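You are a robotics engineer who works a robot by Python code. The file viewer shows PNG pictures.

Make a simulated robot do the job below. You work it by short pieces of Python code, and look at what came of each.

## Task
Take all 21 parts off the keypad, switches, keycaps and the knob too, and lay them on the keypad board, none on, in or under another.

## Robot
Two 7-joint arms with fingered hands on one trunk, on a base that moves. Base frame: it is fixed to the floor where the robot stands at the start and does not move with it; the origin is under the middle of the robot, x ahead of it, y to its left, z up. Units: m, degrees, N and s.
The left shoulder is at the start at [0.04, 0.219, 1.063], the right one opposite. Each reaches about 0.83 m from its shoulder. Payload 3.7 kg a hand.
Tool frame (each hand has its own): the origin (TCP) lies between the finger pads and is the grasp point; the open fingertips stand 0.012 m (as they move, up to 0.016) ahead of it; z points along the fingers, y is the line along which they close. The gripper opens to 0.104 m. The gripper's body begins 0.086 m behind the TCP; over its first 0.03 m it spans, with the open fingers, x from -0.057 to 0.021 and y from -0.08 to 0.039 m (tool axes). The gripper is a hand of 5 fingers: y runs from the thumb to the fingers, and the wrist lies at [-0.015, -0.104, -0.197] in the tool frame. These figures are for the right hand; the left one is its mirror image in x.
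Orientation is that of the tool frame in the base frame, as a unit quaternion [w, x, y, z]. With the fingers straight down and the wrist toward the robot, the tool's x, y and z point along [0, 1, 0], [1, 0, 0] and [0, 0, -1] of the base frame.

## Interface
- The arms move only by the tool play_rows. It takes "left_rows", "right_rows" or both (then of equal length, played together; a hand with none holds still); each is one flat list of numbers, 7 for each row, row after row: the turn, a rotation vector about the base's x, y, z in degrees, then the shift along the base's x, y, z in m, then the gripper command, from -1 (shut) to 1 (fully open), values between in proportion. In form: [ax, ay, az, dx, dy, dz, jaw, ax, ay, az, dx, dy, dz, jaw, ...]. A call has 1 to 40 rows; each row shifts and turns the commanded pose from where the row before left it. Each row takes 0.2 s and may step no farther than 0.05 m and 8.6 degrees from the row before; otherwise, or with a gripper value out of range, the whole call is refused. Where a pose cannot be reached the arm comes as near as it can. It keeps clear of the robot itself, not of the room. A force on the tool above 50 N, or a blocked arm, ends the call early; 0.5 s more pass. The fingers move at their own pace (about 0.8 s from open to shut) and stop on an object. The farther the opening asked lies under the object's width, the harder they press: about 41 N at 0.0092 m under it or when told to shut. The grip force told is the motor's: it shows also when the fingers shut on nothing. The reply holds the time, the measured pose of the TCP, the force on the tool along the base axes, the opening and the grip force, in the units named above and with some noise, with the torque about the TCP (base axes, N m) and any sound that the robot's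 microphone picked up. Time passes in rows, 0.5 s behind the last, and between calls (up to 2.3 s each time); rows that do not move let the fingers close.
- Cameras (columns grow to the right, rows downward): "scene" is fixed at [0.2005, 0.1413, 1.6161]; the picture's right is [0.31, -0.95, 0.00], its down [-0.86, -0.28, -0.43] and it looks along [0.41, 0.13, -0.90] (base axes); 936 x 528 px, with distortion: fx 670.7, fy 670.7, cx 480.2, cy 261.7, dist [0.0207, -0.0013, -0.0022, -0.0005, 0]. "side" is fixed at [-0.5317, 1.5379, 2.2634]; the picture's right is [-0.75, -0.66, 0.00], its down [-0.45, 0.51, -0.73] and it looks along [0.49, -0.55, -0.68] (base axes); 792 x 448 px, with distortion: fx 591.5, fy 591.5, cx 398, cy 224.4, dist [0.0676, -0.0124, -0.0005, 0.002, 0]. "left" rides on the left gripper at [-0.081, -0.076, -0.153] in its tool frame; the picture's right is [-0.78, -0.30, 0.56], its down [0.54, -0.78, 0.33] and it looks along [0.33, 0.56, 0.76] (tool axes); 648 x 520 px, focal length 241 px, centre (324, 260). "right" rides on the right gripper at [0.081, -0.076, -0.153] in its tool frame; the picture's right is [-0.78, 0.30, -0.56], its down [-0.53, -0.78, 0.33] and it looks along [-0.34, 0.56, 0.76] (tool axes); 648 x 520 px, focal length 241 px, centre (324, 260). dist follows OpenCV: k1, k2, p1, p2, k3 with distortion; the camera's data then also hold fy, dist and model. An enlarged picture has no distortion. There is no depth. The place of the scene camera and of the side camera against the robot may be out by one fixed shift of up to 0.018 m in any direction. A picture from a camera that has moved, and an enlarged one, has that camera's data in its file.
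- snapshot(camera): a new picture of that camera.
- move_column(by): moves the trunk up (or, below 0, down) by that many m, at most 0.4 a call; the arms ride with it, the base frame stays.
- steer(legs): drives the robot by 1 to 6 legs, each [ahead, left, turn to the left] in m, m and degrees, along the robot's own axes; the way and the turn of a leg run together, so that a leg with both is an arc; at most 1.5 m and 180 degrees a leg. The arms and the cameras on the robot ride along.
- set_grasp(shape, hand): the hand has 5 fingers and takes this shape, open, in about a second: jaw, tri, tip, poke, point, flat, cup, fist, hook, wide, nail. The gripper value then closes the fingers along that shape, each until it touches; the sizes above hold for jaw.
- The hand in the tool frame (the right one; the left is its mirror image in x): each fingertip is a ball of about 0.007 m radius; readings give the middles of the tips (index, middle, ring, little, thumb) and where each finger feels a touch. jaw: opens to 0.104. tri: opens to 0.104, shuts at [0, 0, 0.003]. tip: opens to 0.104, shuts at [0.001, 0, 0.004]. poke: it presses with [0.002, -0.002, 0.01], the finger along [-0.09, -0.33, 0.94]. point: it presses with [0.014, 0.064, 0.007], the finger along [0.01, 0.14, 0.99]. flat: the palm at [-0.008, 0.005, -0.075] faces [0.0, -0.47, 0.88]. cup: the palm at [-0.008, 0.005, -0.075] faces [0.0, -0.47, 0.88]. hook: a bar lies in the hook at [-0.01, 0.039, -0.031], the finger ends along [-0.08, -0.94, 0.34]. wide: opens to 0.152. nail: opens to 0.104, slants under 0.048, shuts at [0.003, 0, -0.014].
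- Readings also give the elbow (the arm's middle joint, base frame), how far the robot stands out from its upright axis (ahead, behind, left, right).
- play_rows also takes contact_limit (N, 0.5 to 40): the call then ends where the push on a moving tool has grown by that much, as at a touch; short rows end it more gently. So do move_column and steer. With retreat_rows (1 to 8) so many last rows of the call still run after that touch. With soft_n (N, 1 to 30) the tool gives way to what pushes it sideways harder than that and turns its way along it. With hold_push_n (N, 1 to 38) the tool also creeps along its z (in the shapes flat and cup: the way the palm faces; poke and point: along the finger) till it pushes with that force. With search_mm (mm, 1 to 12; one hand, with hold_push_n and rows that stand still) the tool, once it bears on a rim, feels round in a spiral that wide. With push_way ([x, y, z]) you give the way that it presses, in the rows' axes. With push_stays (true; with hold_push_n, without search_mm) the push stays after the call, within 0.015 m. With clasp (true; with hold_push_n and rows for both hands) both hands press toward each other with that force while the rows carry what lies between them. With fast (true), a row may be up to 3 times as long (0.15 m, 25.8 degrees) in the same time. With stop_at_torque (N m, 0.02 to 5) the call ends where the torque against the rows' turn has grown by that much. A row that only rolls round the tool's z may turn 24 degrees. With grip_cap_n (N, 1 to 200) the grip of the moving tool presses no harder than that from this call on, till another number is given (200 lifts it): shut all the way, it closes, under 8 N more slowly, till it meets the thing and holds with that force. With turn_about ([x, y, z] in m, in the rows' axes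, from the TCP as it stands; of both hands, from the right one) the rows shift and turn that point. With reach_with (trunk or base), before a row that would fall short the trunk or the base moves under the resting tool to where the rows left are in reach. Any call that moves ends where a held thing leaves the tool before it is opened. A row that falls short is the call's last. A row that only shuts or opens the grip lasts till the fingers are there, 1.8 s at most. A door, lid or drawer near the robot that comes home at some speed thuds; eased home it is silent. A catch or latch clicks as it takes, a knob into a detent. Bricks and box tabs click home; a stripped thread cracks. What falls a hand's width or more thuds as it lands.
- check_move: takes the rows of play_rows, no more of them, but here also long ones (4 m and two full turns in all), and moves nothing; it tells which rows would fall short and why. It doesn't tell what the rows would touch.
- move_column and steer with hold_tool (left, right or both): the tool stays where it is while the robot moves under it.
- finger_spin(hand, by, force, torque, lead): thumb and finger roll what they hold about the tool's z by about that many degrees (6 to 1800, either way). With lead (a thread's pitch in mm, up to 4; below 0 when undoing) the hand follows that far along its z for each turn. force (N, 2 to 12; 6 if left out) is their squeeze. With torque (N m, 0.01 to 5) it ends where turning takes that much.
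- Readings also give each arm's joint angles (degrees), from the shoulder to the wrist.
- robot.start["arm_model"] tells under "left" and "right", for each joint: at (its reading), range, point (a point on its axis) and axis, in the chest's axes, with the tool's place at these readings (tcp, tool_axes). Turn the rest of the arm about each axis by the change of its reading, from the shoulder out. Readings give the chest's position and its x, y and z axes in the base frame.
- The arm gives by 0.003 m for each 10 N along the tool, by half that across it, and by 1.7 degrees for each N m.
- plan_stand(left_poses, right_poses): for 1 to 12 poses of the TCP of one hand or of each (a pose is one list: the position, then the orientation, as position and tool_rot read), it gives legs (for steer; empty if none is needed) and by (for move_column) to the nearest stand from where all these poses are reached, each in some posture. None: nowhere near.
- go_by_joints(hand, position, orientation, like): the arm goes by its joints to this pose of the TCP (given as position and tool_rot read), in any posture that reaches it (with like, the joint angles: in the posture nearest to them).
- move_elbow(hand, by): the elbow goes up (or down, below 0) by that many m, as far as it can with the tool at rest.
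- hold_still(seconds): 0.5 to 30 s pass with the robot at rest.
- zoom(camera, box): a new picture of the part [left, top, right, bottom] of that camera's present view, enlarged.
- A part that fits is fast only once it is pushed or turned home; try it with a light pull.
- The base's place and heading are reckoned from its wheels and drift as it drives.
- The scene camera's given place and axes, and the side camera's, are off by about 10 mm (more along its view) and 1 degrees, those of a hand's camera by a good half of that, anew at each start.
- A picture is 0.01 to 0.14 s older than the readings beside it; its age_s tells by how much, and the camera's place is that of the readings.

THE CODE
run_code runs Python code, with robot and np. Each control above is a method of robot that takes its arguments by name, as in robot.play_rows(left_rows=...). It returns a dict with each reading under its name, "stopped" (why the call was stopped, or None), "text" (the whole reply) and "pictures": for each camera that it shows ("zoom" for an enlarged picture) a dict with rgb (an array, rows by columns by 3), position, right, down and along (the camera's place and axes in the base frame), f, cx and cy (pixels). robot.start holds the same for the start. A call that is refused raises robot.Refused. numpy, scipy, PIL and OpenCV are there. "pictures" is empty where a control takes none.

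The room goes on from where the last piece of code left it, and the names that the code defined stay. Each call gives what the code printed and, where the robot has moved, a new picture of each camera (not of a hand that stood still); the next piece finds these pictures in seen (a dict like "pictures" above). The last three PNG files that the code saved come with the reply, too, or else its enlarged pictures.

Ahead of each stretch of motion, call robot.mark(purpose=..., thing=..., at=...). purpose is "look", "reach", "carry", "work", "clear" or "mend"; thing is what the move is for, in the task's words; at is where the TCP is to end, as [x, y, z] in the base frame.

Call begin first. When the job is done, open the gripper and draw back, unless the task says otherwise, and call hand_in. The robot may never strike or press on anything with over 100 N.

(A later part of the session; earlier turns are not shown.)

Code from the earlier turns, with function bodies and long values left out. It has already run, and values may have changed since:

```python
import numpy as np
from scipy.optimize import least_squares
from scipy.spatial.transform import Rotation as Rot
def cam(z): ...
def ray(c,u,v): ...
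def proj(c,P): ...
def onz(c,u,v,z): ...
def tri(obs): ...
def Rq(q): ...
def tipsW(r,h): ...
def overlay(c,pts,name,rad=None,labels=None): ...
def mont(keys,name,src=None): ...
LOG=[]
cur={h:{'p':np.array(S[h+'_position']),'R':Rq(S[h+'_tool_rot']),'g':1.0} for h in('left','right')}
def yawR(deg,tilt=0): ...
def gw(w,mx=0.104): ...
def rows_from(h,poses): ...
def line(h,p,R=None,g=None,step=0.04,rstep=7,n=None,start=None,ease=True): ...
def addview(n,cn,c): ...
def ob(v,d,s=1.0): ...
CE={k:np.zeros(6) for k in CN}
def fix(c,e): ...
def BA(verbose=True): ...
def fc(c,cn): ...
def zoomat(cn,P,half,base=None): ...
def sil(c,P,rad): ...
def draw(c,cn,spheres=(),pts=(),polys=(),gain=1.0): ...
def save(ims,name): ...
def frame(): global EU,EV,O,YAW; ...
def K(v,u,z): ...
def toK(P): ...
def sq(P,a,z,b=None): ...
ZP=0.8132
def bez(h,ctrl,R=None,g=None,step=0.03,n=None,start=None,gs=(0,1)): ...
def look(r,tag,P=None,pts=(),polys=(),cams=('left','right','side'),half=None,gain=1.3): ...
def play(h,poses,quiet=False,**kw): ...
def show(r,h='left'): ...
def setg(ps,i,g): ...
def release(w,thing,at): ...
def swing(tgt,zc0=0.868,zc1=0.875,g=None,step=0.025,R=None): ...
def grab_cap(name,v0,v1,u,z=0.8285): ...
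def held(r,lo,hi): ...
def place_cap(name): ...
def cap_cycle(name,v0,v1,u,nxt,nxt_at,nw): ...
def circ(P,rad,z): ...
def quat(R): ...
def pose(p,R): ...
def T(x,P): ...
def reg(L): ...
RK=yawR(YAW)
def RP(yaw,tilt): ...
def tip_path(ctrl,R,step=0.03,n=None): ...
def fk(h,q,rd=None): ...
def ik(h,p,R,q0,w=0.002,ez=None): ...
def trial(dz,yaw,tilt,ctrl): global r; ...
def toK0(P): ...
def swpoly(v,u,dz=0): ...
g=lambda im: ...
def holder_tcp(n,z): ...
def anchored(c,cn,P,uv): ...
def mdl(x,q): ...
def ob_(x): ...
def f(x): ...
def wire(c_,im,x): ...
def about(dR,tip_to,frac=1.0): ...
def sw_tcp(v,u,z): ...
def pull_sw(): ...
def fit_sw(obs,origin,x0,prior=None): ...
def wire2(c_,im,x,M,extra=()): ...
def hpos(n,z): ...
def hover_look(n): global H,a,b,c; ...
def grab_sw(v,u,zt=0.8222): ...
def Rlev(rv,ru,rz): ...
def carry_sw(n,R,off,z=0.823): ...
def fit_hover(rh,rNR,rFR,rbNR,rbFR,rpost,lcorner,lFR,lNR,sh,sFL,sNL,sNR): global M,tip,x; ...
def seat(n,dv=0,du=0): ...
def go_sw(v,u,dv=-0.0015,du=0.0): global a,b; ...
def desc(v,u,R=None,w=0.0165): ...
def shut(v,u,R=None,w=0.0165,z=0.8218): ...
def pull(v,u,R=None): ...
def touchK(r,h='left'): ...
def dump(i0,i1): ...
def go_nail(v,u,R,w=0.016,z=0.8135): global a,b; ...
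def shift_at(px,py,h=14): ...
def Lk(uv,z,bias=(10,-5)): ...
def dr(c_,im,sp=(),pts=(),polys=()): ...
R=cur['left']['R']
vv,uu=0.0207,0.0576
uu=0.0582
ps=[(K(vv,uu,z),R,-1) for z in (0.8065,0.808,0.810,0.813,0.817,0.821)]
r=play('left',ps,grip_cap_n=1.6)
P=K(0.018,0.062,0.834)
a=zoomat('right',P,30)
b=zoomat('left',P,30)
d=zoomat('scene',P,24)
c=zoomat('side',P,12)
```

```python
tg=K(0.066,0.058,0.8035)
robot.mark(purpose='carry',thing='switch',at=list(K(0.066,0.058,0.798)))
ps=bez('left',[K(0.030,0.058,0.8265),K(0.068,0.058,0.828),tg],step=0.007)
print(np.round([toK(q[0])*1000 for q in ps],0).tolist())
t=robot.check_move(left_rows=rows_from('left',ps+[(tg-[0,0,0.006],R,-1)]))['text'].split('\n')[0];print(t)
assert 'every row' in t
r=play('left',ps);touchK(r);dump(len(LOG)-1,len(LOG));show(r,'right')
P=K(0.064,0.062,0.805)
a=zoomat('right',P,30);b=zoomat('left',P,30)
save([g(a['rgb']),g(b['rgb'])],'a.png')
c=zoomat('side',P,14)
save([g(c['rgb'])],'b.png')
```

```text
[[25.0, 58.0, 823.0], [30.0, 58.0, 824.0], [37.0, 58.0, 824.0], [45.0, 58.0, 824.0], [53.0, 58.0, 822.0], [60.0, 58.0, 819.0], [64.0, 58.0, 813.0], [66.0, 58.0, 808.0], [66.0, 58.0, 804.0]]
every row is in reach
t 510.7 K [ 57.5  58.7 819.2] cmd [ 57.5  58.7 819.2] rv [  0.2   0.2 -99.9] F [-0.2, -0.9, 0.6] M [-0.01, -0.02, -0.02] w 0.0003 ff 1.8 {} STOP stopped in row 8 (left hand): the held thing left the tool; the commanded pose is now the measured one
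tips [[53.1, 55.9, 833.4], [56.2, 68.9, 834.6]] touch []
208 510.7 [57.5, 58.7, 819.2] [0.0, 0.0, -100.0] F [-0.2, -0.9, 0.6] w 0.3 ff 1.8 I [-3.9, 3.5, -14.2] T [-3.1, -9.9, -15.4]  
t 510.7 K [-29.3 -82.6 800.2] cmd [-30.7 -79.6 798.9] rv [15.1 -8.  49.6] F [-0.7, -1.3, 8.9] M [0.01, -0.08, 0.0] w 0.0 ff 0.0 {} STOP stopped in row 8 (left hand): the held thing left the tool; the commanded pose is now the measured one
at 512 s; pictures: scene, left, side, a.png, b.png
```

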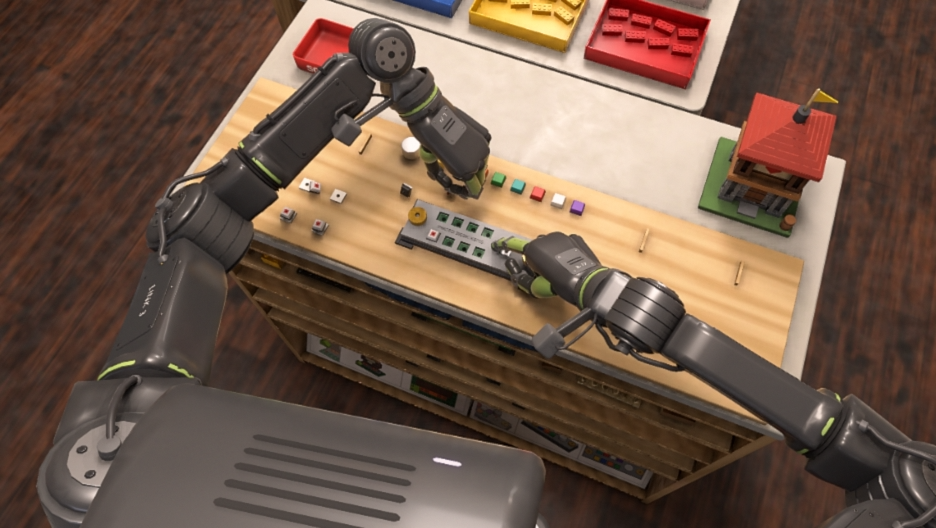

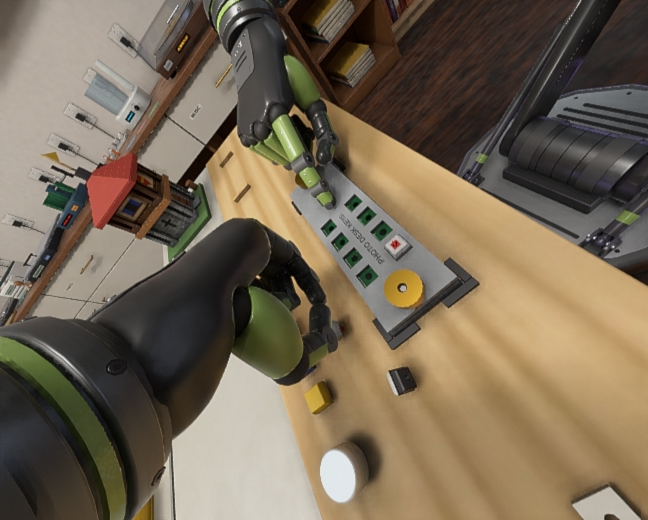

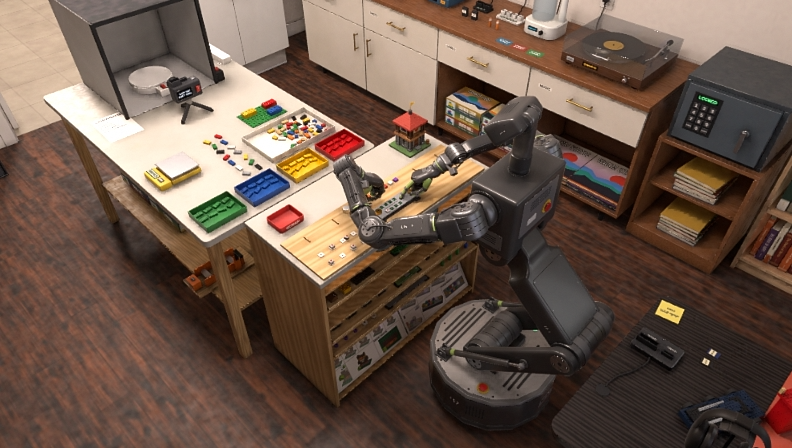

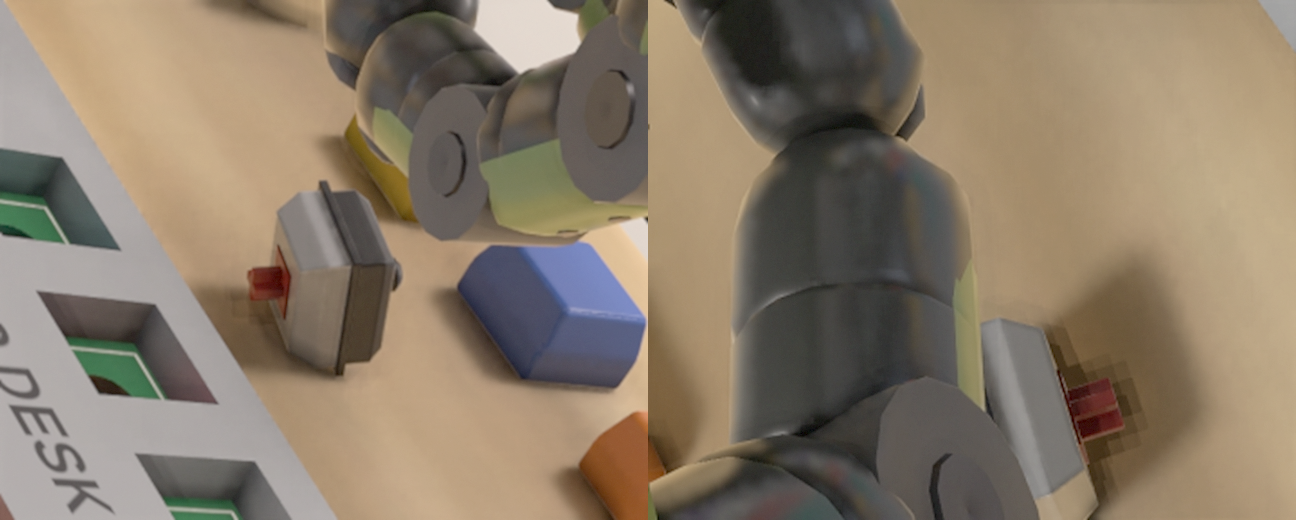

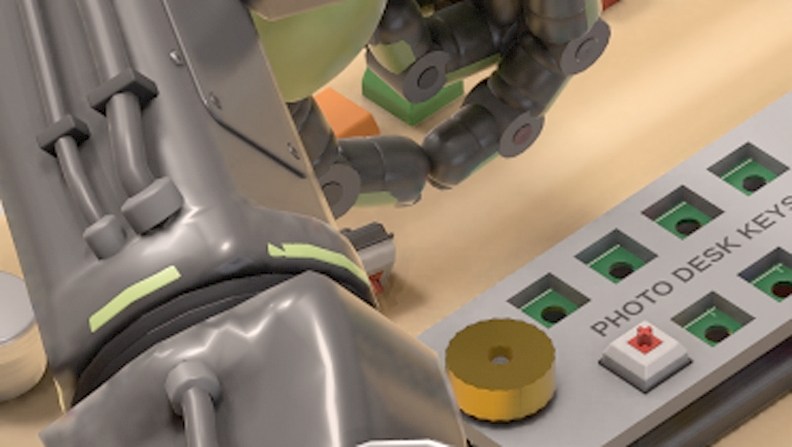

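```python
r=LOG[-1]
print(np.round(np.array(r['left_fingertips'])*1000,1))
print(np.round(np.array(LOG[182]['left_fingertips'])*1000,1))
P=K(-0.008,0.07,0.818)
b=zoomat('left',P,44);a=zoomat('right',P,44);d=zoomat('scene',P,36)
save([g(a['rgb']),g(b['rgb'])],'a.png');save([g(d['rgb'])],'b.png')
dump(181,188)
```

```text
[[ -3.9   3.5 -14.2]
 [  8.1  -4.4 -50.2]
 [ 24.   -7.  -57.9]
 [ 36.9  -8.4 -63.8]
 [ -3.1  -9.9 -15.4]]
[[ -2.6  15.2 -13.6]
 [  8.7  -4.  -46.4]
 [ 25.   -7.6 -55. ]
 [ 36.7  -7.8 -62.1]
 [ -2.3 -16.5 -14.6]]
181 398.6 [-13.4, 36.0, 815.3] [-0.0, -0.0, -7.0] F [0.0, 1.5, 1.2] w 16.6 ff 0.0 I [-2.6, 15.2, -13.6] T [-2.3, -16.5, -14.6]  
182 413.1 [-11.0, 38.5, 804.7] [-0.0, -0.0, -7.0] F [-0.5, 2.1, 5.8] w 16.7 ff 0.0 I [-2.6, 15.2, -13.6] T [-2.3, -16.5, -14.6]  
183 414.9 [-11.9, 37.7, 804.3] [-0.0, -0.0, -7.0] F [1.6, 1.4, 5.5] w 5.9 ff 5.1 I [-3.9, 6.3, -15.3] T [-3.3, -9.8, -16.3] 0:[-5.4, 5.4, -14.6] 4:[-2.6, -6.7, -15.3] pop
184 420.4 [-11.0, 38.3, 813.5] [-0.0, -0.0, -7.0] F [0.6, -0.2, -0.8] w 1.8 ff 2.8 I [-4.2, 5.1, -14.5] T [-2.5, -9.2, -16.3] 0:[-4.6, 0.2, -9.8] 
185 424.8 [-12.2, 38.7, 805.6] [-0.0, -0.0, -7.0] F [-0.5, 3.2, 5.6] w 16.7 ff 0.1 I [-3.1, 15.0, -13.7] T [-2.4, -16.1, -15.3]  
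186 426.2 [-12.2, 38.3, 805.6] [-0.0, -0.0, -7.0] F [-0.3, 1.7, 6.5] w 9.7 ff 2.4 I [-3.5, 10.3, -13.8] T [-2.3, -14.2, -14.9]  
187 435.0 [-12.2, 38.2, 820.7] [-0.0, -0.0, -7.0] F [-0.7, 0.1, 0.0] w 6.9 ff 1.7 I [-4.4, 8.7, -13.6] T [-3.7, -12.9, -15.1] 4:[-3.4, -8.0, -10.7]
at 512 s; pictures: a.png, b.png
```

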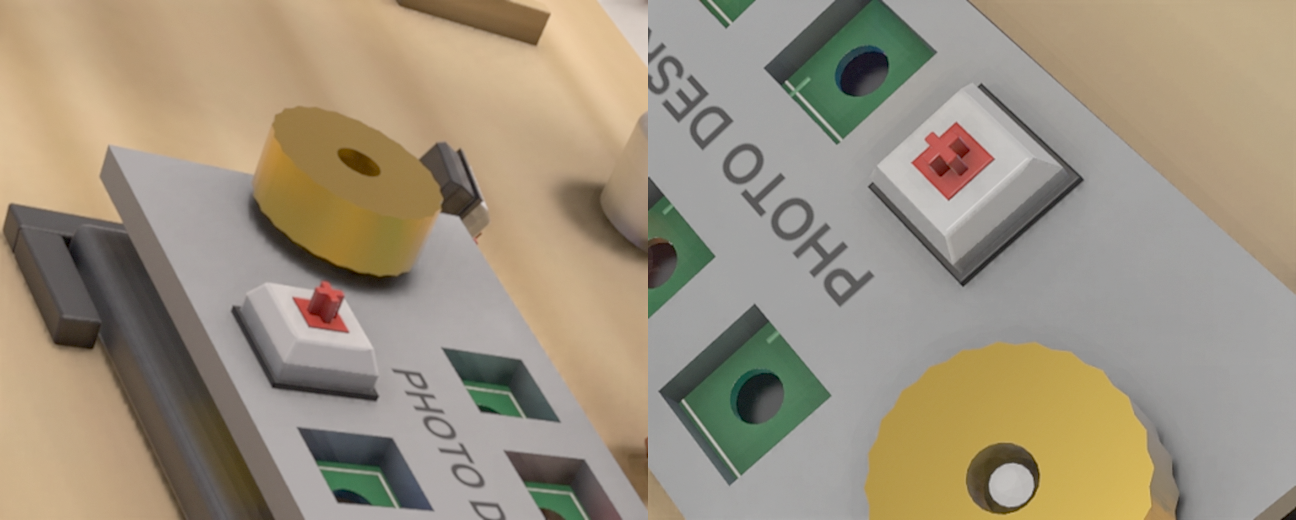

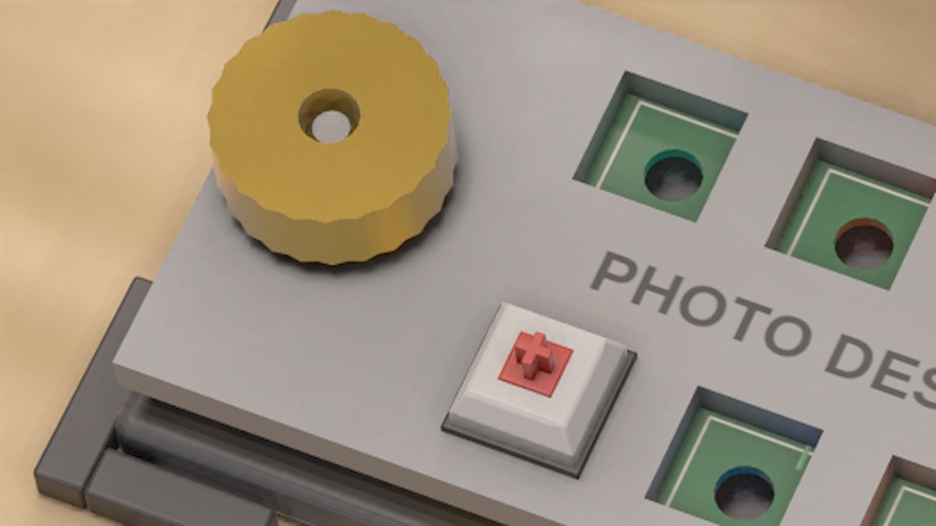

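```python
cb=fc(b,'left')
def kk(c_,pts,z): 
    Q=np.array([toK(onz(c_,u_,v_,z)) for u_,v_ in pts])*1000
    print(np.round(Q[:,:2],1).tolist(),'mean',np.round(Q.mean(0),1));return Q
kk(cb,[(221,187),(315,285),(435,180),(332,85)],ZP+0.0005)
kk(cb,[(107,304),(183,395),(85,486),(11,395)],ZP)
kk(cb,[(116,68),(190,143),(288,51)],ZP)
kk(cb,[(355,478)],0.8255)
kk(cb,[(302,158)],ZP+0.008)
cd=fc(d,'scene')
kk(cd,[(442,428),(578,477),(637,352)],ZP)
kk(cd,[(573,180),(696,221),(747,114),(627,72)],ZP)
kk(cd,[(329,114)],0.8255)
print(toK(cb['position']))
```

```text
[[-5.8, 52.6], [-6.0, 68.3], [-21.2, 68.2], [-21.0, 52.4]] mean [-13.5  60.4 813.7]
[[11.3, 53.6], [11.1, 67.7], [24.9, 68.2], [25.6, 54.1]] mean [ 18.2  60.9 813.2]
[[-6.2, 31.5], [-6.5, 45.6], [-20.4, 45.3]] mean [-11.1  40.8 813.2]
[[2.5, 91.1]] mean [  2.5  91.1 825.5]
[[-13.5, 60.9]] mean [-13.5  60.9 821.2]
[[-23.1, 67.2], [-23.0, 51.7], [-7.1, 52.1]] mean [-17.7  57.  813.2]
[[9.3, 66.7], [9.6, 52.7], [23.6, 52.9], [23.6, 66.8]] mean [ 16.5  59.8 813.2]
[[0.7, 89.9]] mean [  0.7  89.9 825.5]
[-0.0094  0.1532  0.9772]
at 512 s; pictures: none, as the robot has not moved
```

```python
for i in range(52,120):
    rr=LOG[i]
    if 'left_position' not in rr: continue
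    rv=(Rq(rr['left_tool_rot'])*RK.inv()).as_rotvec(degrees=True)
    ft=np.array(rr['left_fingertips'])*1000
    print(i,rr['t'],np.round(toK(np.array(rr['left_position']))*1000,1).tolist(),np.round(rv).astype(int).tolist(),'nail' if ft[0][2]<-5 else 'tip','w',round(rr['left_grip_width']*1000,1),'sp',round(np.linalg.norm(ft[0]-ft[4]),1),'ff',rr['left_finger_force'],'Fz',rr['left_force'][2],rr.get('heard',''),(rr['stopped'] or '')[28:60])
```

```text
52 82.5 [-1.5, -47.0, 829.2] [0, 0, 0] tip w 25.1 sp 35.4 ff 20.0 Fz 0.4  
53 84.2 [-1.3, -47.2, 843.1] [0, 0, 0] tip w 24.7 sp 35.3 ff 20.3 Fz -6.5  
54 86.0 [-1.2, -49.4, 831.8] [0, 0, 0] tip w 24.3 sp 35.3 ff 19.7 Fz 4.3  
55 87.8 [-0.8, -47.6, 829.3] [0, 0, 0] tip w 24.7 sp 36.0 ff 20.0 Fz 0.2  
56 88.4 [-0.6, -47.6, 829.4] [0, 0, 0] tip w 29.0 sp 40.3 ff 0.1 Fz 1.3  
57 89.5 [-0.2, -46.3, 860.4] [0, 0, 0] tip w 40.2 sp 52.8 ff 0.1 Fz 0.5  
58 102.0 [-0.1, -49.4, 861.0] [0, 0, 0] tip w 40.2 sp 52.8 ff 0.1 Fz -0.2  
59 103.1 [-0.2, -49.4, 861.0] [0, 0, 0] tip w 40.2 sp 52.8 ff 0.0 Fz 0.2  
60 104.6 [-1.1, -51.7, 861.1] [0, 0, 0] tip w 40.2 sp 52.8 ff 0.2 Fz 0.2  
61 107.0 [-1.3, -45.6, 831.0] [0, 0, 0] tip w 40.2 sp 52.8 ff 0.1 Fz 0.5  
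62 108.7 [-0.9, -49.1, 828.9] [0, 0, 0] tip w 26.2 sp 37.1 ff 11.9 Fz -0.1  
63 110.2 [-0.7, -48.5, 839.4] [0, 0, 0] tip w 22.2 sp 32.9 ff 23.8 Fz -0.1 pop 
64 113.6 [109.0, 142.1, 810.4] [0, 0, 0] tip w 21.9 sp 32.9 ff 24.1 Fz -1.0  
65 114.9 [109.2, 143.1, 804.9] [0, 0, 0] tip w 21.7 sp 34.3 ff 23.7 Fz 0.2  : the force on the tool changed 
66 116.2 [108.7, 143.5, 804.6] [0, 0, 0] tip w 38.1 sp 50.2 ff 0.0 Fz 0.5  
67 119.4 [-17.0, -13.1, 838.7] [0, 0, 0] tip w 17.9 sp 33.8 ff 0.1 Fz 0.4  
68 120.9 [-16.1, -13.3, 824.8] [0, 0, 0] tip w 18.1 sp 34.4 ff 0.2 Fz 2.0  : the force on the tool changed 
69 123.4 [-17.9, -13.9, 824.6] [0, 0, 0] tip w 0.9 sp 11.5 ff 10.9 Fz 3.7  
70 124.8 [-16.9, -13.4, 827.1] [0, 0, 0] tip w 0.0 sp 11.0 ff 21.7 Fz 0.5 pop 
71 125.9 [-15.8, -12.3, 839.5] [0, 0, 0] tip w 0.0 sp 11.8 ff 21.5 Fz 0.7  
72 128.9 [-57.3, 209.7, 824.3] [0, 0, 0] tip w 0.0 sp 11.8 ff 22.2 Fz -0.2  
73 130.5 [-59.0, 210.3, 815.1] [-11, 1, 8] tip w 0.0 sp 11.8 ff 22.0 Fz 1.7  : the force on the tool changed 
74 131.6 [-57.6, 208.8, 812.9] [-11, 1, 8] tip w 18.9 sp 34.8 ff 0.0 Fz -1.0  
75 134.6 [14.4, -13.3, 837.7] [-11, 1, 8] tip w 18.9 sp 34.8 ff 0.1 Fz -0.1  
76 136.3 [12.6, -11.9, 824.9] [-11, 1, 8] tip w 18.1 sp 34.8 ff 0.0 Fz 0.9  : the force on the tool changed 
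77 137.3 [13.3, -13.7, 823.8] [-11, 1, 8] tip w 13.7 sp 18.5 ff 9.1 Fz 0.7  : the held thing left the tool; 
78 138.8 [12.5, -14.0, 832.3] [-11, 1, 8] tip w 0.0 sp 15.3 ff 3.0 Fz 0.7  : the held thing left the tool; 
79 140.1 [15.1, -13.6, 844.9] [0, 0, 0] tip w 0.0 sp 9.2 ff 15.4 Fz -0.4  
80 143.8 [15.0, -13.9, 845.0] [0, 0, 0] nail w 22.3 sp 38.1 ff 0.1 Fz 0.4  
81 144.9 [16.7, -8.9, 814.8] [0, 0, 0] nail w 18.9 sp 32.0 ff 0.0 Fz -0.4  
82 146.7 [16.1, -10.5, 804.7] [0, 0, 0] nail w 19.6 sp 36.6 ff 0.0 Fz 2.2  : the force on the tool changed 
83 148.3 [18.3, -9.7, 805.3] [0, 0, 0] nail w 13.5 sp 26.4 ff 17.9 Fz 2.1 pop : the held thing left the tool; 
84 149.7 [17.7, -9.0, 807.0] [0, 0, 0] nail w 8.9 sp 19.7 ff 9.2 Fz -0.2  
85 151.9 [17.1, -11.3, 821.5] [0, 0, 0] nail w 7.4 sp 20.3 ff 9.1 Fz 0.2  
86 155.4 [-55.3, 262.8, 804.3] [-1, -9, 0] nail w 7.3 sp 20.3 ff 8.8 Fz 1.2  
87 156.9 [-53.4, 262.3, 794.1] [-1, -9, 0] nail w 7.3 sp 20.3 ff 8.9 Fz 0.4  : the force on the tool changed 
88 158.2 [-55.8, 262.5, 795.4] [-1, -9, 0] nail w 20.9 sp 36.4 ff 0.1 Fz 0.0  
89 160.3 [-39.8, 200.6, 867.9] [0, 0, 0] nail w 20.3 sp 34.4 ff 0.0 Fz -0.4  
90 164.4 [-16.4, 7.7, 838.5] [0, 0, 0] tip w 19.3 sp 33.0 ff 0.0 Fz -0.4  
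91 166.0 [-16.8, 8.0, 824.9] [0, 0, 0] tip w 19.3 sp 33.0 ff 0.0 Fz 0.6  : the force on the tool changed 
92 167.7 [-17.6, 7.2, 825.2] [0, 0, 0] tip w 10.2 sp 18.4 ff 4.9 Fz 2.4  
93 168.6 [-17.4, 7.2, 825.2] [0, 0, 0] tip w 10.6 sp 18.4 ff 4.7 Fz 2.5  
94 169.7 [-17.9, 6.6, 827.3] [0, 0, 0] tip w 8.1 sp 11.9 ff 5.3 Fz -0.2  
95 174.0 [-17.7, 6.5, 827.4] [0, 0, 0] tip w 7.6 sp 11.9 ff 4.9 Fz -0.1  : the held thing left the tool; 
96 175.7 [-17.2, 8.4, 826.3] [0, -1, 0] tip w 8.2 sp 10.3 ff 5.0 Fz 7.0  
97 177.6 [15.1, 9.7, 844.4] [0, 0, 0] tip w 20.0 sp 34.7 ff 0.0 Fz 0.3  
98 180.8 [16.1, 10.1, 814.3] [0, 0, 0] nail w 15.3 sp 29.8 ff 0.0 Fz -0.7  
99 182.1 [16.0, 13.5, 811.4] [0, 0, 0] nail w 14.9 sp 29.1 ff 0.1 Fz 0.5  : the force on the tool changed 
100 183.0 [16.3, 12.8, 845.5] [0, 0, 0] nail w 14.9 sp 29.1 ff 0.0 Fz -0.1  
101 185.6 [15.8, 12.8, 836.4] [0, 0, 0] tip w 10.4 sp 21.5 ff 5.7 Fz 0.3  
102 187.4 [15.3, 8.8, 828.0] [0, 0, 0] tip w 6.2 sp 21.6 ff 0.1 Fz 1.4  : the force on the tool changed 
103 188.5 [16.3, 9.1, 825.9] [0, 0, 0] tip w 4.8 sp 14.9 ff 6.2 Fz 6.5  
104 189.6 [15.9, 9.3, 827.4] [0, 0, 0] tip w 3.3 sp 11.7 ff 5.2 Fz 7.2  
105 190.5 [13.5, 11.3, 827.4] [0, -5, 0] tip w 15.4 sp 27.9 ff 0.0 Fz 1.1  
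106 191.7 [15.7, 10.4, 826.4] [0, -5, 0] tip w 17.7 sp 30.8 ff 0.1 Fz 0.6  : the force on the tool changed 
107 194.1 [14.1, 10.5, 824.9] [0, -6, 0] tip w 0.9 sp 11.6 ff 10.5 Fz 4.8  
108 196.5 [14.0, 11.0, 831.9] [0, -5, 0] tip w 0.7 sp 11.5 ff 24.1 Fz 1.7 pop 
109 198.2 [14.3, 10.5, 839.4] [0, -5, 0] tip w 0.6 sp 10.9 ff 23.9 Fz -0.2  
110 201.9 [-59.6, 362.6, 823.2] [-10, -6, 8] tip w 0.6 sp 10.1 ff 23.6 Fz -0.2  
111 203.3 [-61.1, 362.2, 813.5] [-10, -6, 8] tip w 0.6 sp 10.1 ff 23.7 Fz 1.2  : the force on the tool changed 
112 204.6 [-61.0, 362.1, 813.3] [-10, -6, 8] tip w 18.7 sp 32.8 ff 0.0 Fz 0.0  
113 206.4 [-59.0, 363.1, 811.6] [-10, -6, 8] tip w 17.2 sp 31.0 ff 0.0 Fz -0.5  
114 208.1 [-59.7, 362.6, 812.7] [-10, -6, 8] tip w 17.2 sp 31.0 ff 0.1 Fz -0.3  
115 211.2 [15.5, 31.5, 837.3] [0, -5, 0] tip w 17.2 sp 31.0 ff 0.0 Fz -0.6  
116 212.8 [15.4, 31.1, 826.6] [0, -5, 0] tip w 17.6 sp 31.0 ff 0.1 Fz 1.3  : the force on the tool changed 
117 215.1 [16.6, 30.7, 823.7] [0, -5, 0] tip w 0.0 sp 11.4 ff 11.5 Fz 7.2  
118 216.8 [18.2, 29.8, 826.1] [-1, -5, 0] tip w 0.0 sp 9.8 ff 24.2 Fz -6.7  
119 218.7 [14.6, 30.8, 840.0] [0, -5, 0] nail w 0.0 sp 38.2 ff 23.8 Fz -0.2 pop
at 512 s; pictures: none, as the robot has not moved
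```

```python
vv,uu=-0.0125,0.0622
R=Rlev(0,0,-7)
tg=K(vv,uu,0.8135)
robot.mark(purpose='reach',thing='switch',at=list(K(vv,uu,0.8045)))
p=cur['left']['p']
ps=bez('left',[K(0.055,0.058,0.85),K(vv,uu,0.858),K(vv,uu,0.832)],R=R,n=14)
ps=setg(ps,3,gw(0.016))
ps+=[(K(vv,uu,z),R,gw(0.016)) for z in (0.822,0.8145)]
print(np.round([toK(q[0])*1000 for q in ps],0).tolist())
t=robot.check_move(left_rows=rows_from('left',ps+[(tg-[0,0,0.01],R,ps[-1][2])]))['text'].split('\n')[0];print(t)
assert 'every row' in t
r=play('left',ps);touchK(r);show(r,'right')
P=K(-0.0148,0.0598,0.82)
a=zoomat('right',P,36);b=zoomat('left',P,36)
save([g(a['rgb']),g(b['rgb'])],'a.png')
```

```text
[[57.0, 59.0, 823.0], [55.0, 59.0, 828.0], [51.0, 59.0, 833.0], [46.0, 59.0, 837.0], [40.0, 59.0, 841.0], [33.0, 60.0, 844.0], [25.0, 60.0, 846.0], [17.0, 60.0, 847.0], [9.0, 61.0, 848.0], [2.0, 61.0, 846.0], [-5.0, 62.0, 844.0], [-10.0, 62.0, 840.0], [-12.0, 62.0, 836.0], [-12.0, 62.0, 832.0], [-12.0, 62.0, 822.0], [-12.0, 62.0, 814.0]]
every row is in reach
t 515.3 K [-13.1  63.1 815.2] cmd [-12.5  62.2 814.5] rv [ 0.2 -0.  -7.1] F [-0.9, 0.1, -0.3] M [0.02, 0.01, -0.02] w 0.0162 ff 0.0 {} 
tips [[1.8, 58.5, 829.5], [-29.3, 61.8, 830.8]] touch []
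t 515.3 K [-28.3 -82.5 799.1] cmd [-30.7 -79.6 798.9] rv [15.1 -8.  49.6] F [-0.2, -1.3, 10.0] M [0.03, -0.08, -0.01] w 0.0 ff 0.1 {}
at 515 s; pictures: scene, left, side, a.png
```

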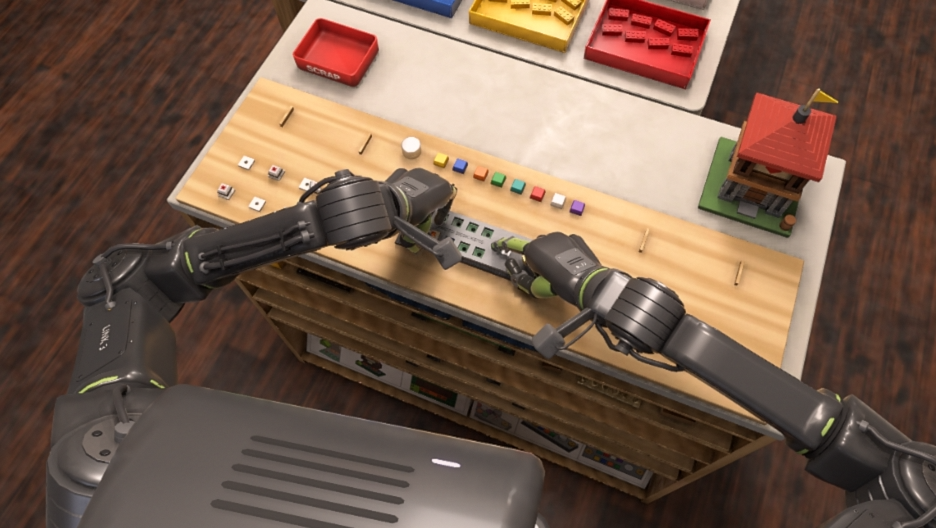

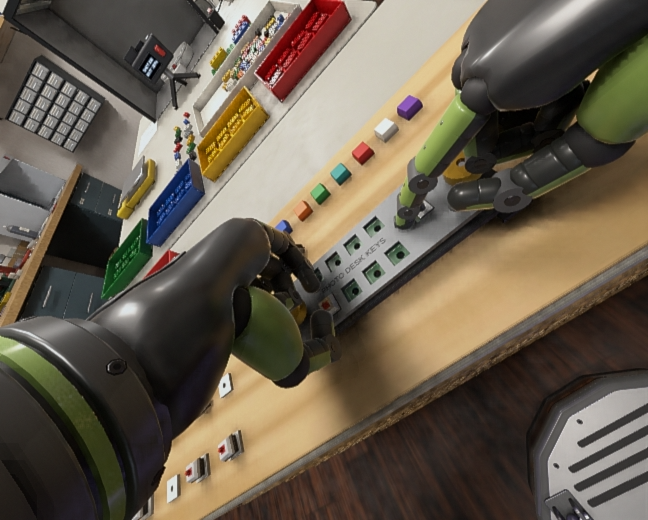

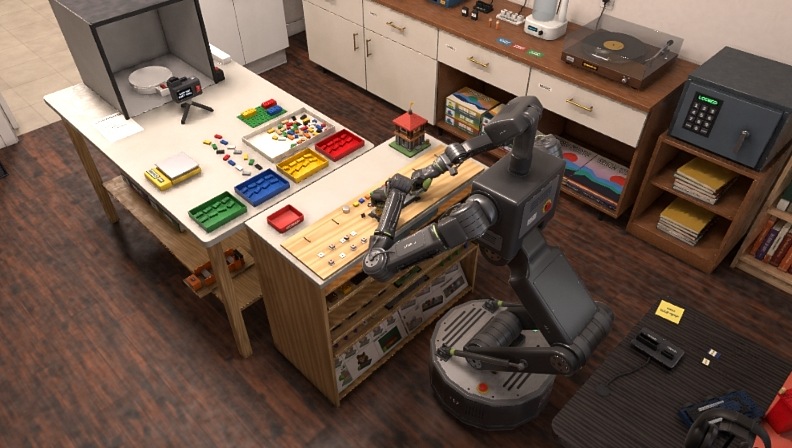

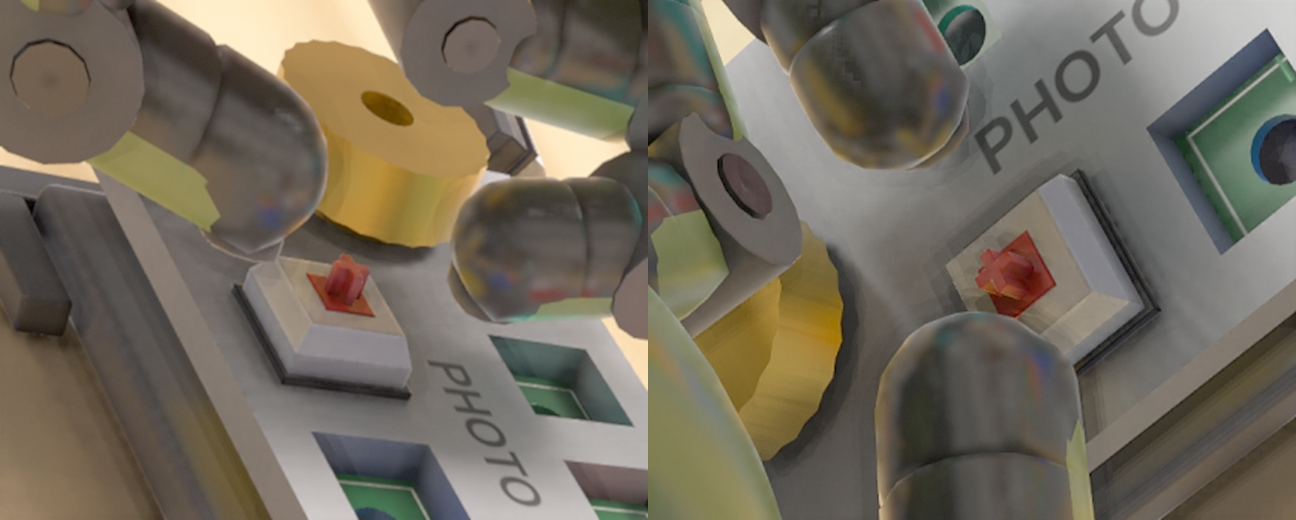

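```python
cb=fc(b,'left')
kk(cb,[(432,170),(514,312)],ZP+0.0005)
kk(cb,[(498,127),(576,254),(621,30)],ZP)
kk(cb,[(350,268)],ZP+0.0098)
```

```text
[[-9.9, 50.0], [-25.6, 49.6]] mean [-17.8  49.8 813.7]
[[-10.5, 42.8], [-24.7, 42.4], [-10.8, 28.8]] mean [-15.3  38.  813.2]
[[-17.8, 57.0]] mean [-17.8  57.  823. ]
at 515 s; pictures: none, as the robot has not moved
```

```python
t=tipsW(LOG[-1],'left');sp=[(t[0],0.0072),(t[4],0.0082)]
ca=anchored(a,'right',t[0],(522,249))
save([dr(ca,a['rgb'],sp),dr(cb,b['rgb'],sp)],'a.png')
for pa,pb in [((283,387),(514,312)),((411,399),(432,170)),((349,268),(350,268)),((432,444),(498,127)),((313,431),(576,254))]:
    Pq,e=tri([(ca,pa),(cb,pb)]);print(np.round(toK(Pq)*1000,1),np.round(np.array(e)*1000,1))
```

```text
[-25.8  49.2 814.5] [0.2 0.2]
[-10.3  49.5 814.8] [0.2 0.2]
[-19.1  56.  825.2] [0. 0.]
[-10.9  42.2 814.7] [0.4 0.4]
[-25.4  41.8 814.9] [0.2 0.2]
at 515 s; pictures: a.png
```

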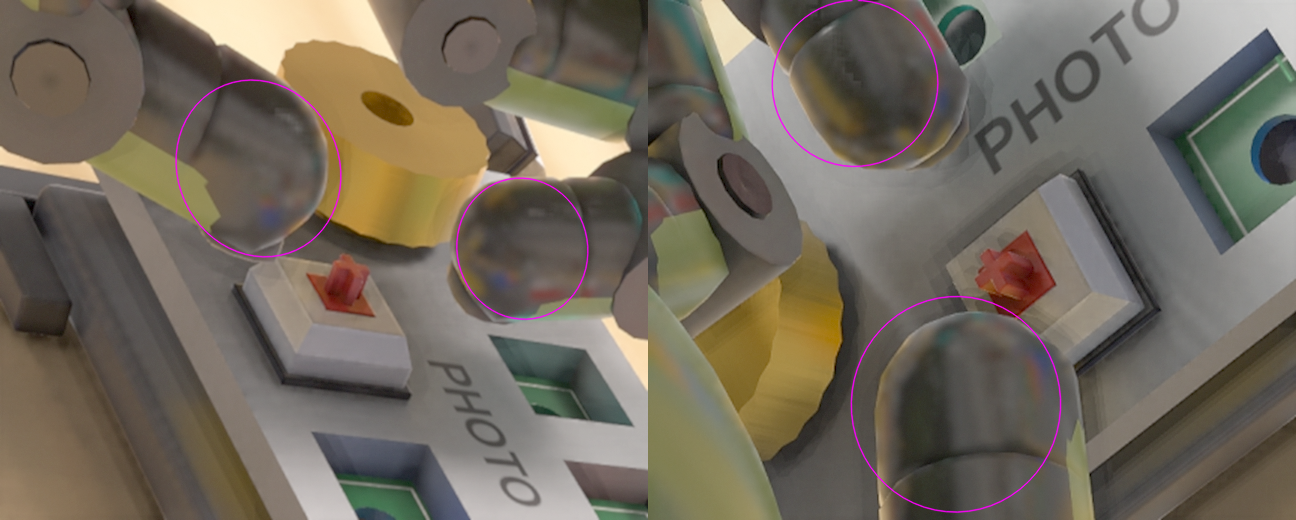

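```python
off=np.array([-0.081,-0.076,-0.153])
Rm=cur['left']['R']
for i in range(6):
    s=robot.snapshot(camera='left')
    c_=s['pictures']['left']
    print(s.get('t'),np.round(toK(np.array(c_['position'])-Rm.apply(off))*1000,1), np.round(toK(np.array(s['left_position']))*1000,1) if 'left_position' in s else '')
print(np.round(toK(np.array(b['position'])-Rm.apply(off))*1000,1),CE['left'])
```

```text
None [-13.8  61.4 812.8] 
None [-13.8  61.4 812.8] 
None [-13.8  61.4 812.8] 
None [-13.8  61.4 812.8] 
None [-13.8  61.4 812.8] 
None [-13.8  61.4 812.8] 
[-13.8  61.4 812.8] [ 0.0001  0.0014 -0.0075  0.0157 -0.0034  0.0109]
at 515 s; pictures: none, as the robot has not moved
```

```python
def camM(c_):
    M=np.stack([c_['right'],c_['down'],c_['along']],1);U,_,Vt=np.linalg.svd(M);return Rot.from_matrix(U@Vt)
OFF={};RC={}
for h in ('left','right'):
    offs=[];rs=[]
    for rr in LOG:
        pc=rr.get('pictures',{}).get(h)
        if pc is not None:
            Rt=Rq(rr[h+'_tool_rot']);offs.append(Rt.inv().apply(np.array(pc['position'])-np.array(rr[h+'_position'])));rs.append((Rt.inv()*camM(pc)).as_quat())
    if offs:
        OFF[h]=np.mean(offs,0);RC[h]=Rot.from_quat(rs).mean();print(h,len(offs),OFF[h],np.std(offs,0))
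def toolpose(c_,h='left'):
    Rt=camM(c_)*RC[h].inv();return np.array(c_['position'])-Rt.apply(OFF[h]),Rt
if 'left' in OFF:
    pt,Rt=toolpose(b);print(np.round(toK(pt)*1000,1),(Rt*RK.inv()).as_rotvec(degrees=True))
```

```text
at 515 s; pictures: none, as the robot has not moved
```

```python
S=robot.start
for h in ('left','right'):
    pc=S['pictures'].get(h)
    Rt=Rq(S[h+'_tool_rot']);OFF[h]=Rt.inv().apply(np.array(pc['position'])-np.array(S[h+'_position']));RC[h]=Rt.inv()*camM(pc)
    print(h,OFF[h],np.round(RC[h].as_matrix().T,3))
pt,Rt=toolpose(b);print(np.round(toK(pt)*1000,1),(Rt*RK.inv()).as_rotvec(degrees=True))
pt2,Rt2=toolpose(seen['left']);print(np.round(toK(pt2)*1000,1),(Rt2*RK.inv()).as_rotvec(degrees=True))
tt=pt+Rt.apply(np.array(LOG[-1]['left_fingertips']))
sp=[(tt[0],0.0072),(tt[4],0.0082)]
ca=anchored(a,'right',tt[0],(522,249))
save([dr(ca,a['rgb'],sp),dr(cb,b['rgb'],sp)],'a.png')
print([np.round(toK(q)*1000,1) for q in (tt[0],tt[4])])
for pa,pb in [((283,387),(514,312)),((411,399),(432,170)),((349,268),(350,268)),((432,444),(498,127)),((313,431),(576,254))]:
    Pq,e=tri([(ca,pa),(cb,pb)]);print(np.round(toK(Pq)*1000,1),np.round(np.array(e)*1000,1))
```

```text
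left [-0.0805 -0.0759 -0.1516] [[-0.776 -0.296  0.557]
 [ 0.534 -0.778  0.331]
 [ 0.335  0.554  0.762]]
right [ 0.0811 -0.0755 -0.1514] [[-0.775  0.296 -0.558]
 [-0.535 -0.777  0.332]
 [-0.335  0.556  0.761]]
[-13.5  60.8 814.4] [ 0.0441 -0.0731 -7.1908]
[-13.5  60.8 814.4] [ 0.0441 -0.0731 -7.1908]
[array([  1.4,  56.2, 828.7]), array([-29.7,  59.6, 829.9])]
[-24.   50.4 811.3] [0.4 0.4]
[ -8.3  50.7 811.6] [0.4 0.4]
[-17.1  57.4 822.1] [0.1 0.1]
[ -8.9  43.3 811.5] [0.5 0.5]
[-23.6  42.8 811.8] [0.4 0.4]
at 515 s; pictures: a.png
```

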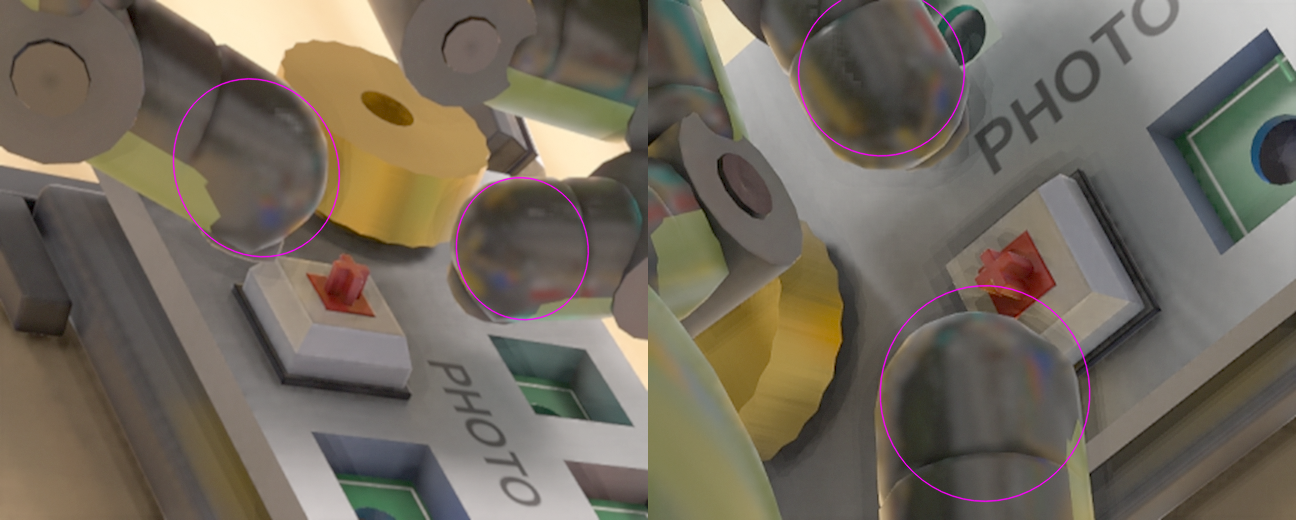

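```python
def anch2(c_,cn,pairs):
    c_=dict(fc(c_,cn));p0=c_['position'].copy()
    def f(x):
        c_['position']=p0+x
        return np.r_[np.concatenate([(proj(c_,P_)-np.array(uv))/3 for P_,uv in pairs]),x/0.002]
    s=least_squares(f,np.zeros(3),x_scale=0.001);c_['position']=p0+s.x;print(np.round(s.x*1000,1),np.round(s.fun,1));return c_
cb=anch2(b,'left',[(t[0],(230,84)),(t[4],(331,412))])
ca=anch2(a,'right',[(t[0],(522,249)),(t[4],(250,172))])
for pa,pb in [((283,387),(514,312)),((411,399),(432,170)),((349,268),(350,268)),((432,444),(498,127)),((313,431),(576,254))]:
    Pq,e=tri([(ca,pa),(cb,pb)]);print(np.round(toK(Pq)*1000,1),np.round(np.array(e)*1000,1))
```

```text
[1.9 1.5 0. ] [-0.6  0.8  0.4 -0.8  1.   0.8  0. ]
[-1.2  3.1  0.3] [-1.3  0.4  1.  -0.6 -0.6  1.5  0.2]
[-23.6  51.4 813.2] [0.1 0.1]
[ -8.1  51.7 813.6] [0. 0.]
[-16.9  58.3 824.1] [0.3 0.3]
[ -8.7  44.4 813.5] [0.2 0.2]
[-23.2  44.  813.7] [0. 0.]
at 515 s; pictures: none, as the robot has not moved
```

```python
vv,uu=-0.0137,0.0613
robot.mark(purpose='reach',thing='switch',at=list(K(vv,uu,0.8045)))
ps=[(K(vv,uu,z),R,gw(0.016)) for z in (0.812,0.809,0.806,0.804,0.8025)]
r=play('left',ps,contact_limit=4.5);touchK(r)
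a=zoomat('right',P,30);b=zoomat('left',P,30)
save([g(a['rgb']),g(b['rgb'])],'a.png')
```

```text
t 516.5 K [-13.2  62.6 804.8] cmd [-13.7  61.3 802.5] rv [ 0.1 -0.1 -7.1] F [0.5, 0.6, 1.5] M [0.01, 0.03, -0.01] w 0.0167 ff 0.2 {'left_touch': [[-0.0061, 0.014, -0.0074], None, None, None, None]} 
tips [[1.7, 58.0, 819.1], [-29.4, 61.4, 820.4]] touch [(0, [-0.1, 54.8, 812.2])]
at 517 s; pictures: scene, left, side, a.png
```

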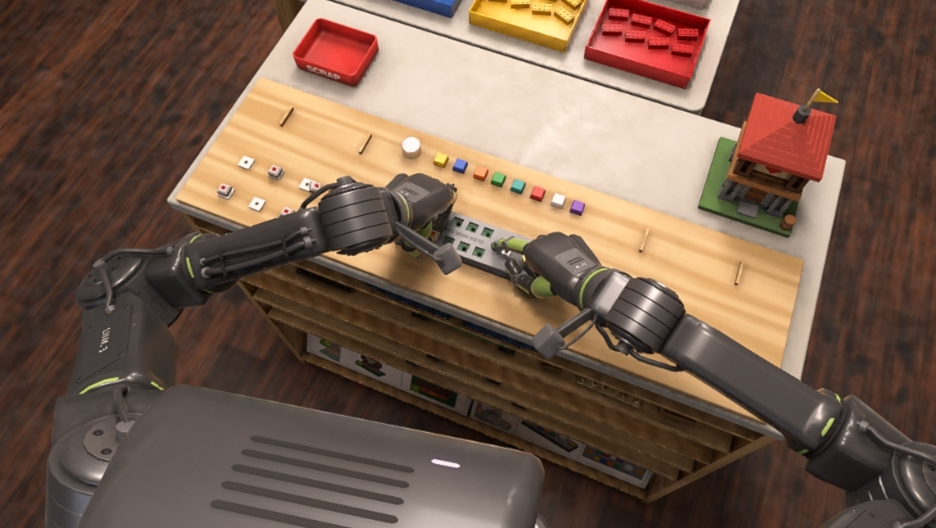

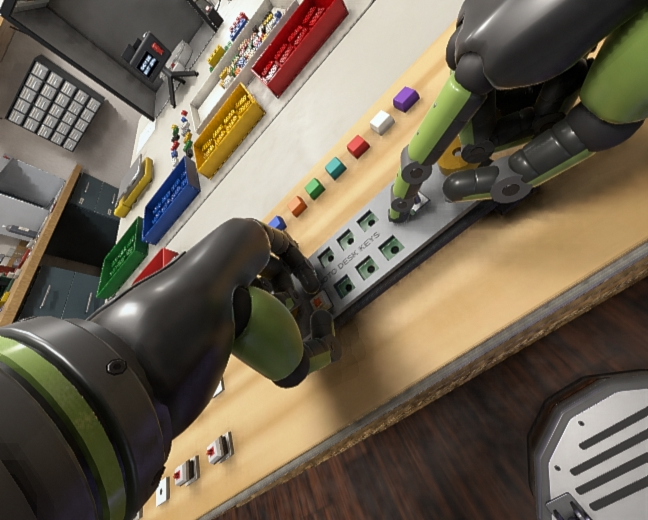

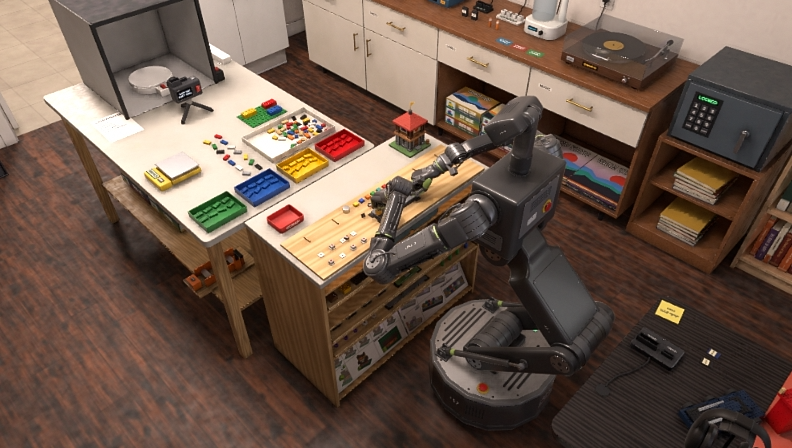

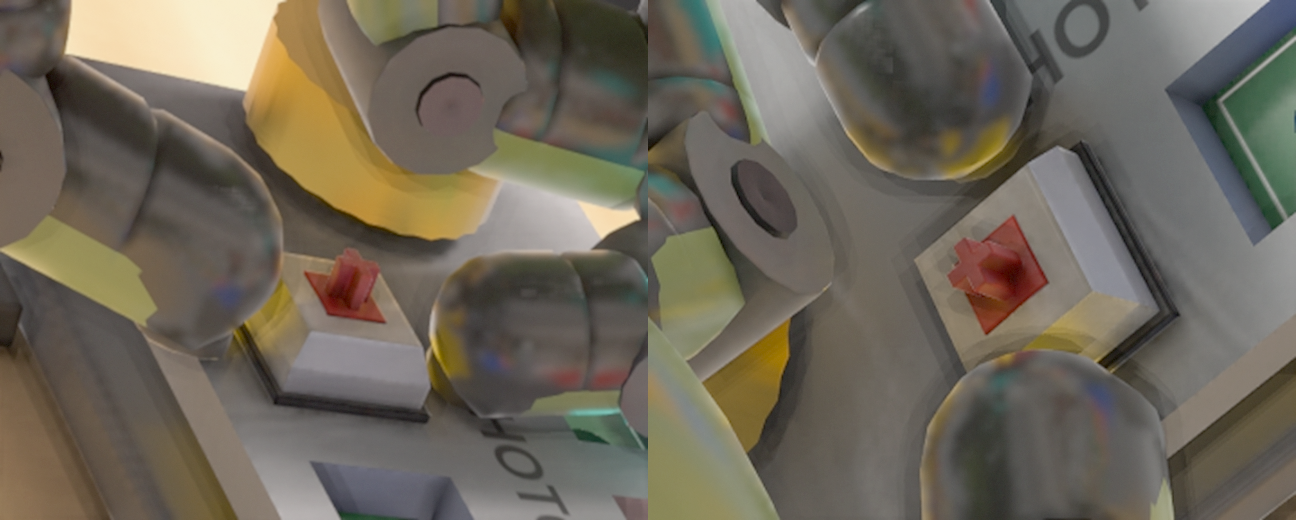

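```python
robot.mark(purpose='work',thing='switch',at=list(K(vv,uu,0.8045)))
r=play('left',[(K(vv,uu,0.8018),R,gw(0.016)),(K(vv,uu,0.8018),R,-1),(K(vv,uu,0.8018),R,-1)],grip_cap_n=8);touchK(r);dump(len(LOG)-1,len(LOG))
a=zoomat('right',P,30);b=zoomat('left',P,30)
save([g(a['rgb']),g(b['rgb'])],'a.png')
```

```text
t 517.6 K [-13.1  62.7 805.4] cmd [-13.7  61.3 801.8] rv [ 0.2 -0.2 -7. ] F [2.4, 2.8, 2.2] M [-0.07, 0.07, 0.0] w 0.0069 ff 7.6 {'left_touch': [[-0.0033, 0.0059, -0.0142], None, None, None, [-0.0008, -0.0069, -0.0124]]} 
tips [[-7.0, 57.6, 820.6], [-24.4, 61.1, 821.0]] touch [(0, [-7.7, 58.7, 819.6]), (4, [-20.1, 62.7, 817.8])]
211 517.6 [-13.1, 62.7, 805.4] [0.0, -0.0, -7.0] F [2.4, 2.8, 2.2] w 6.9 ff 7.6 I [-4.3, 6.7, -15.2] T [-2.9, -11.0, -15.6] 0:[-3.3, 5.9, -14.2] 4:[-0.8, -6.9, -12.4]
at 518 s; pictures: scene, left, side, a.png
```

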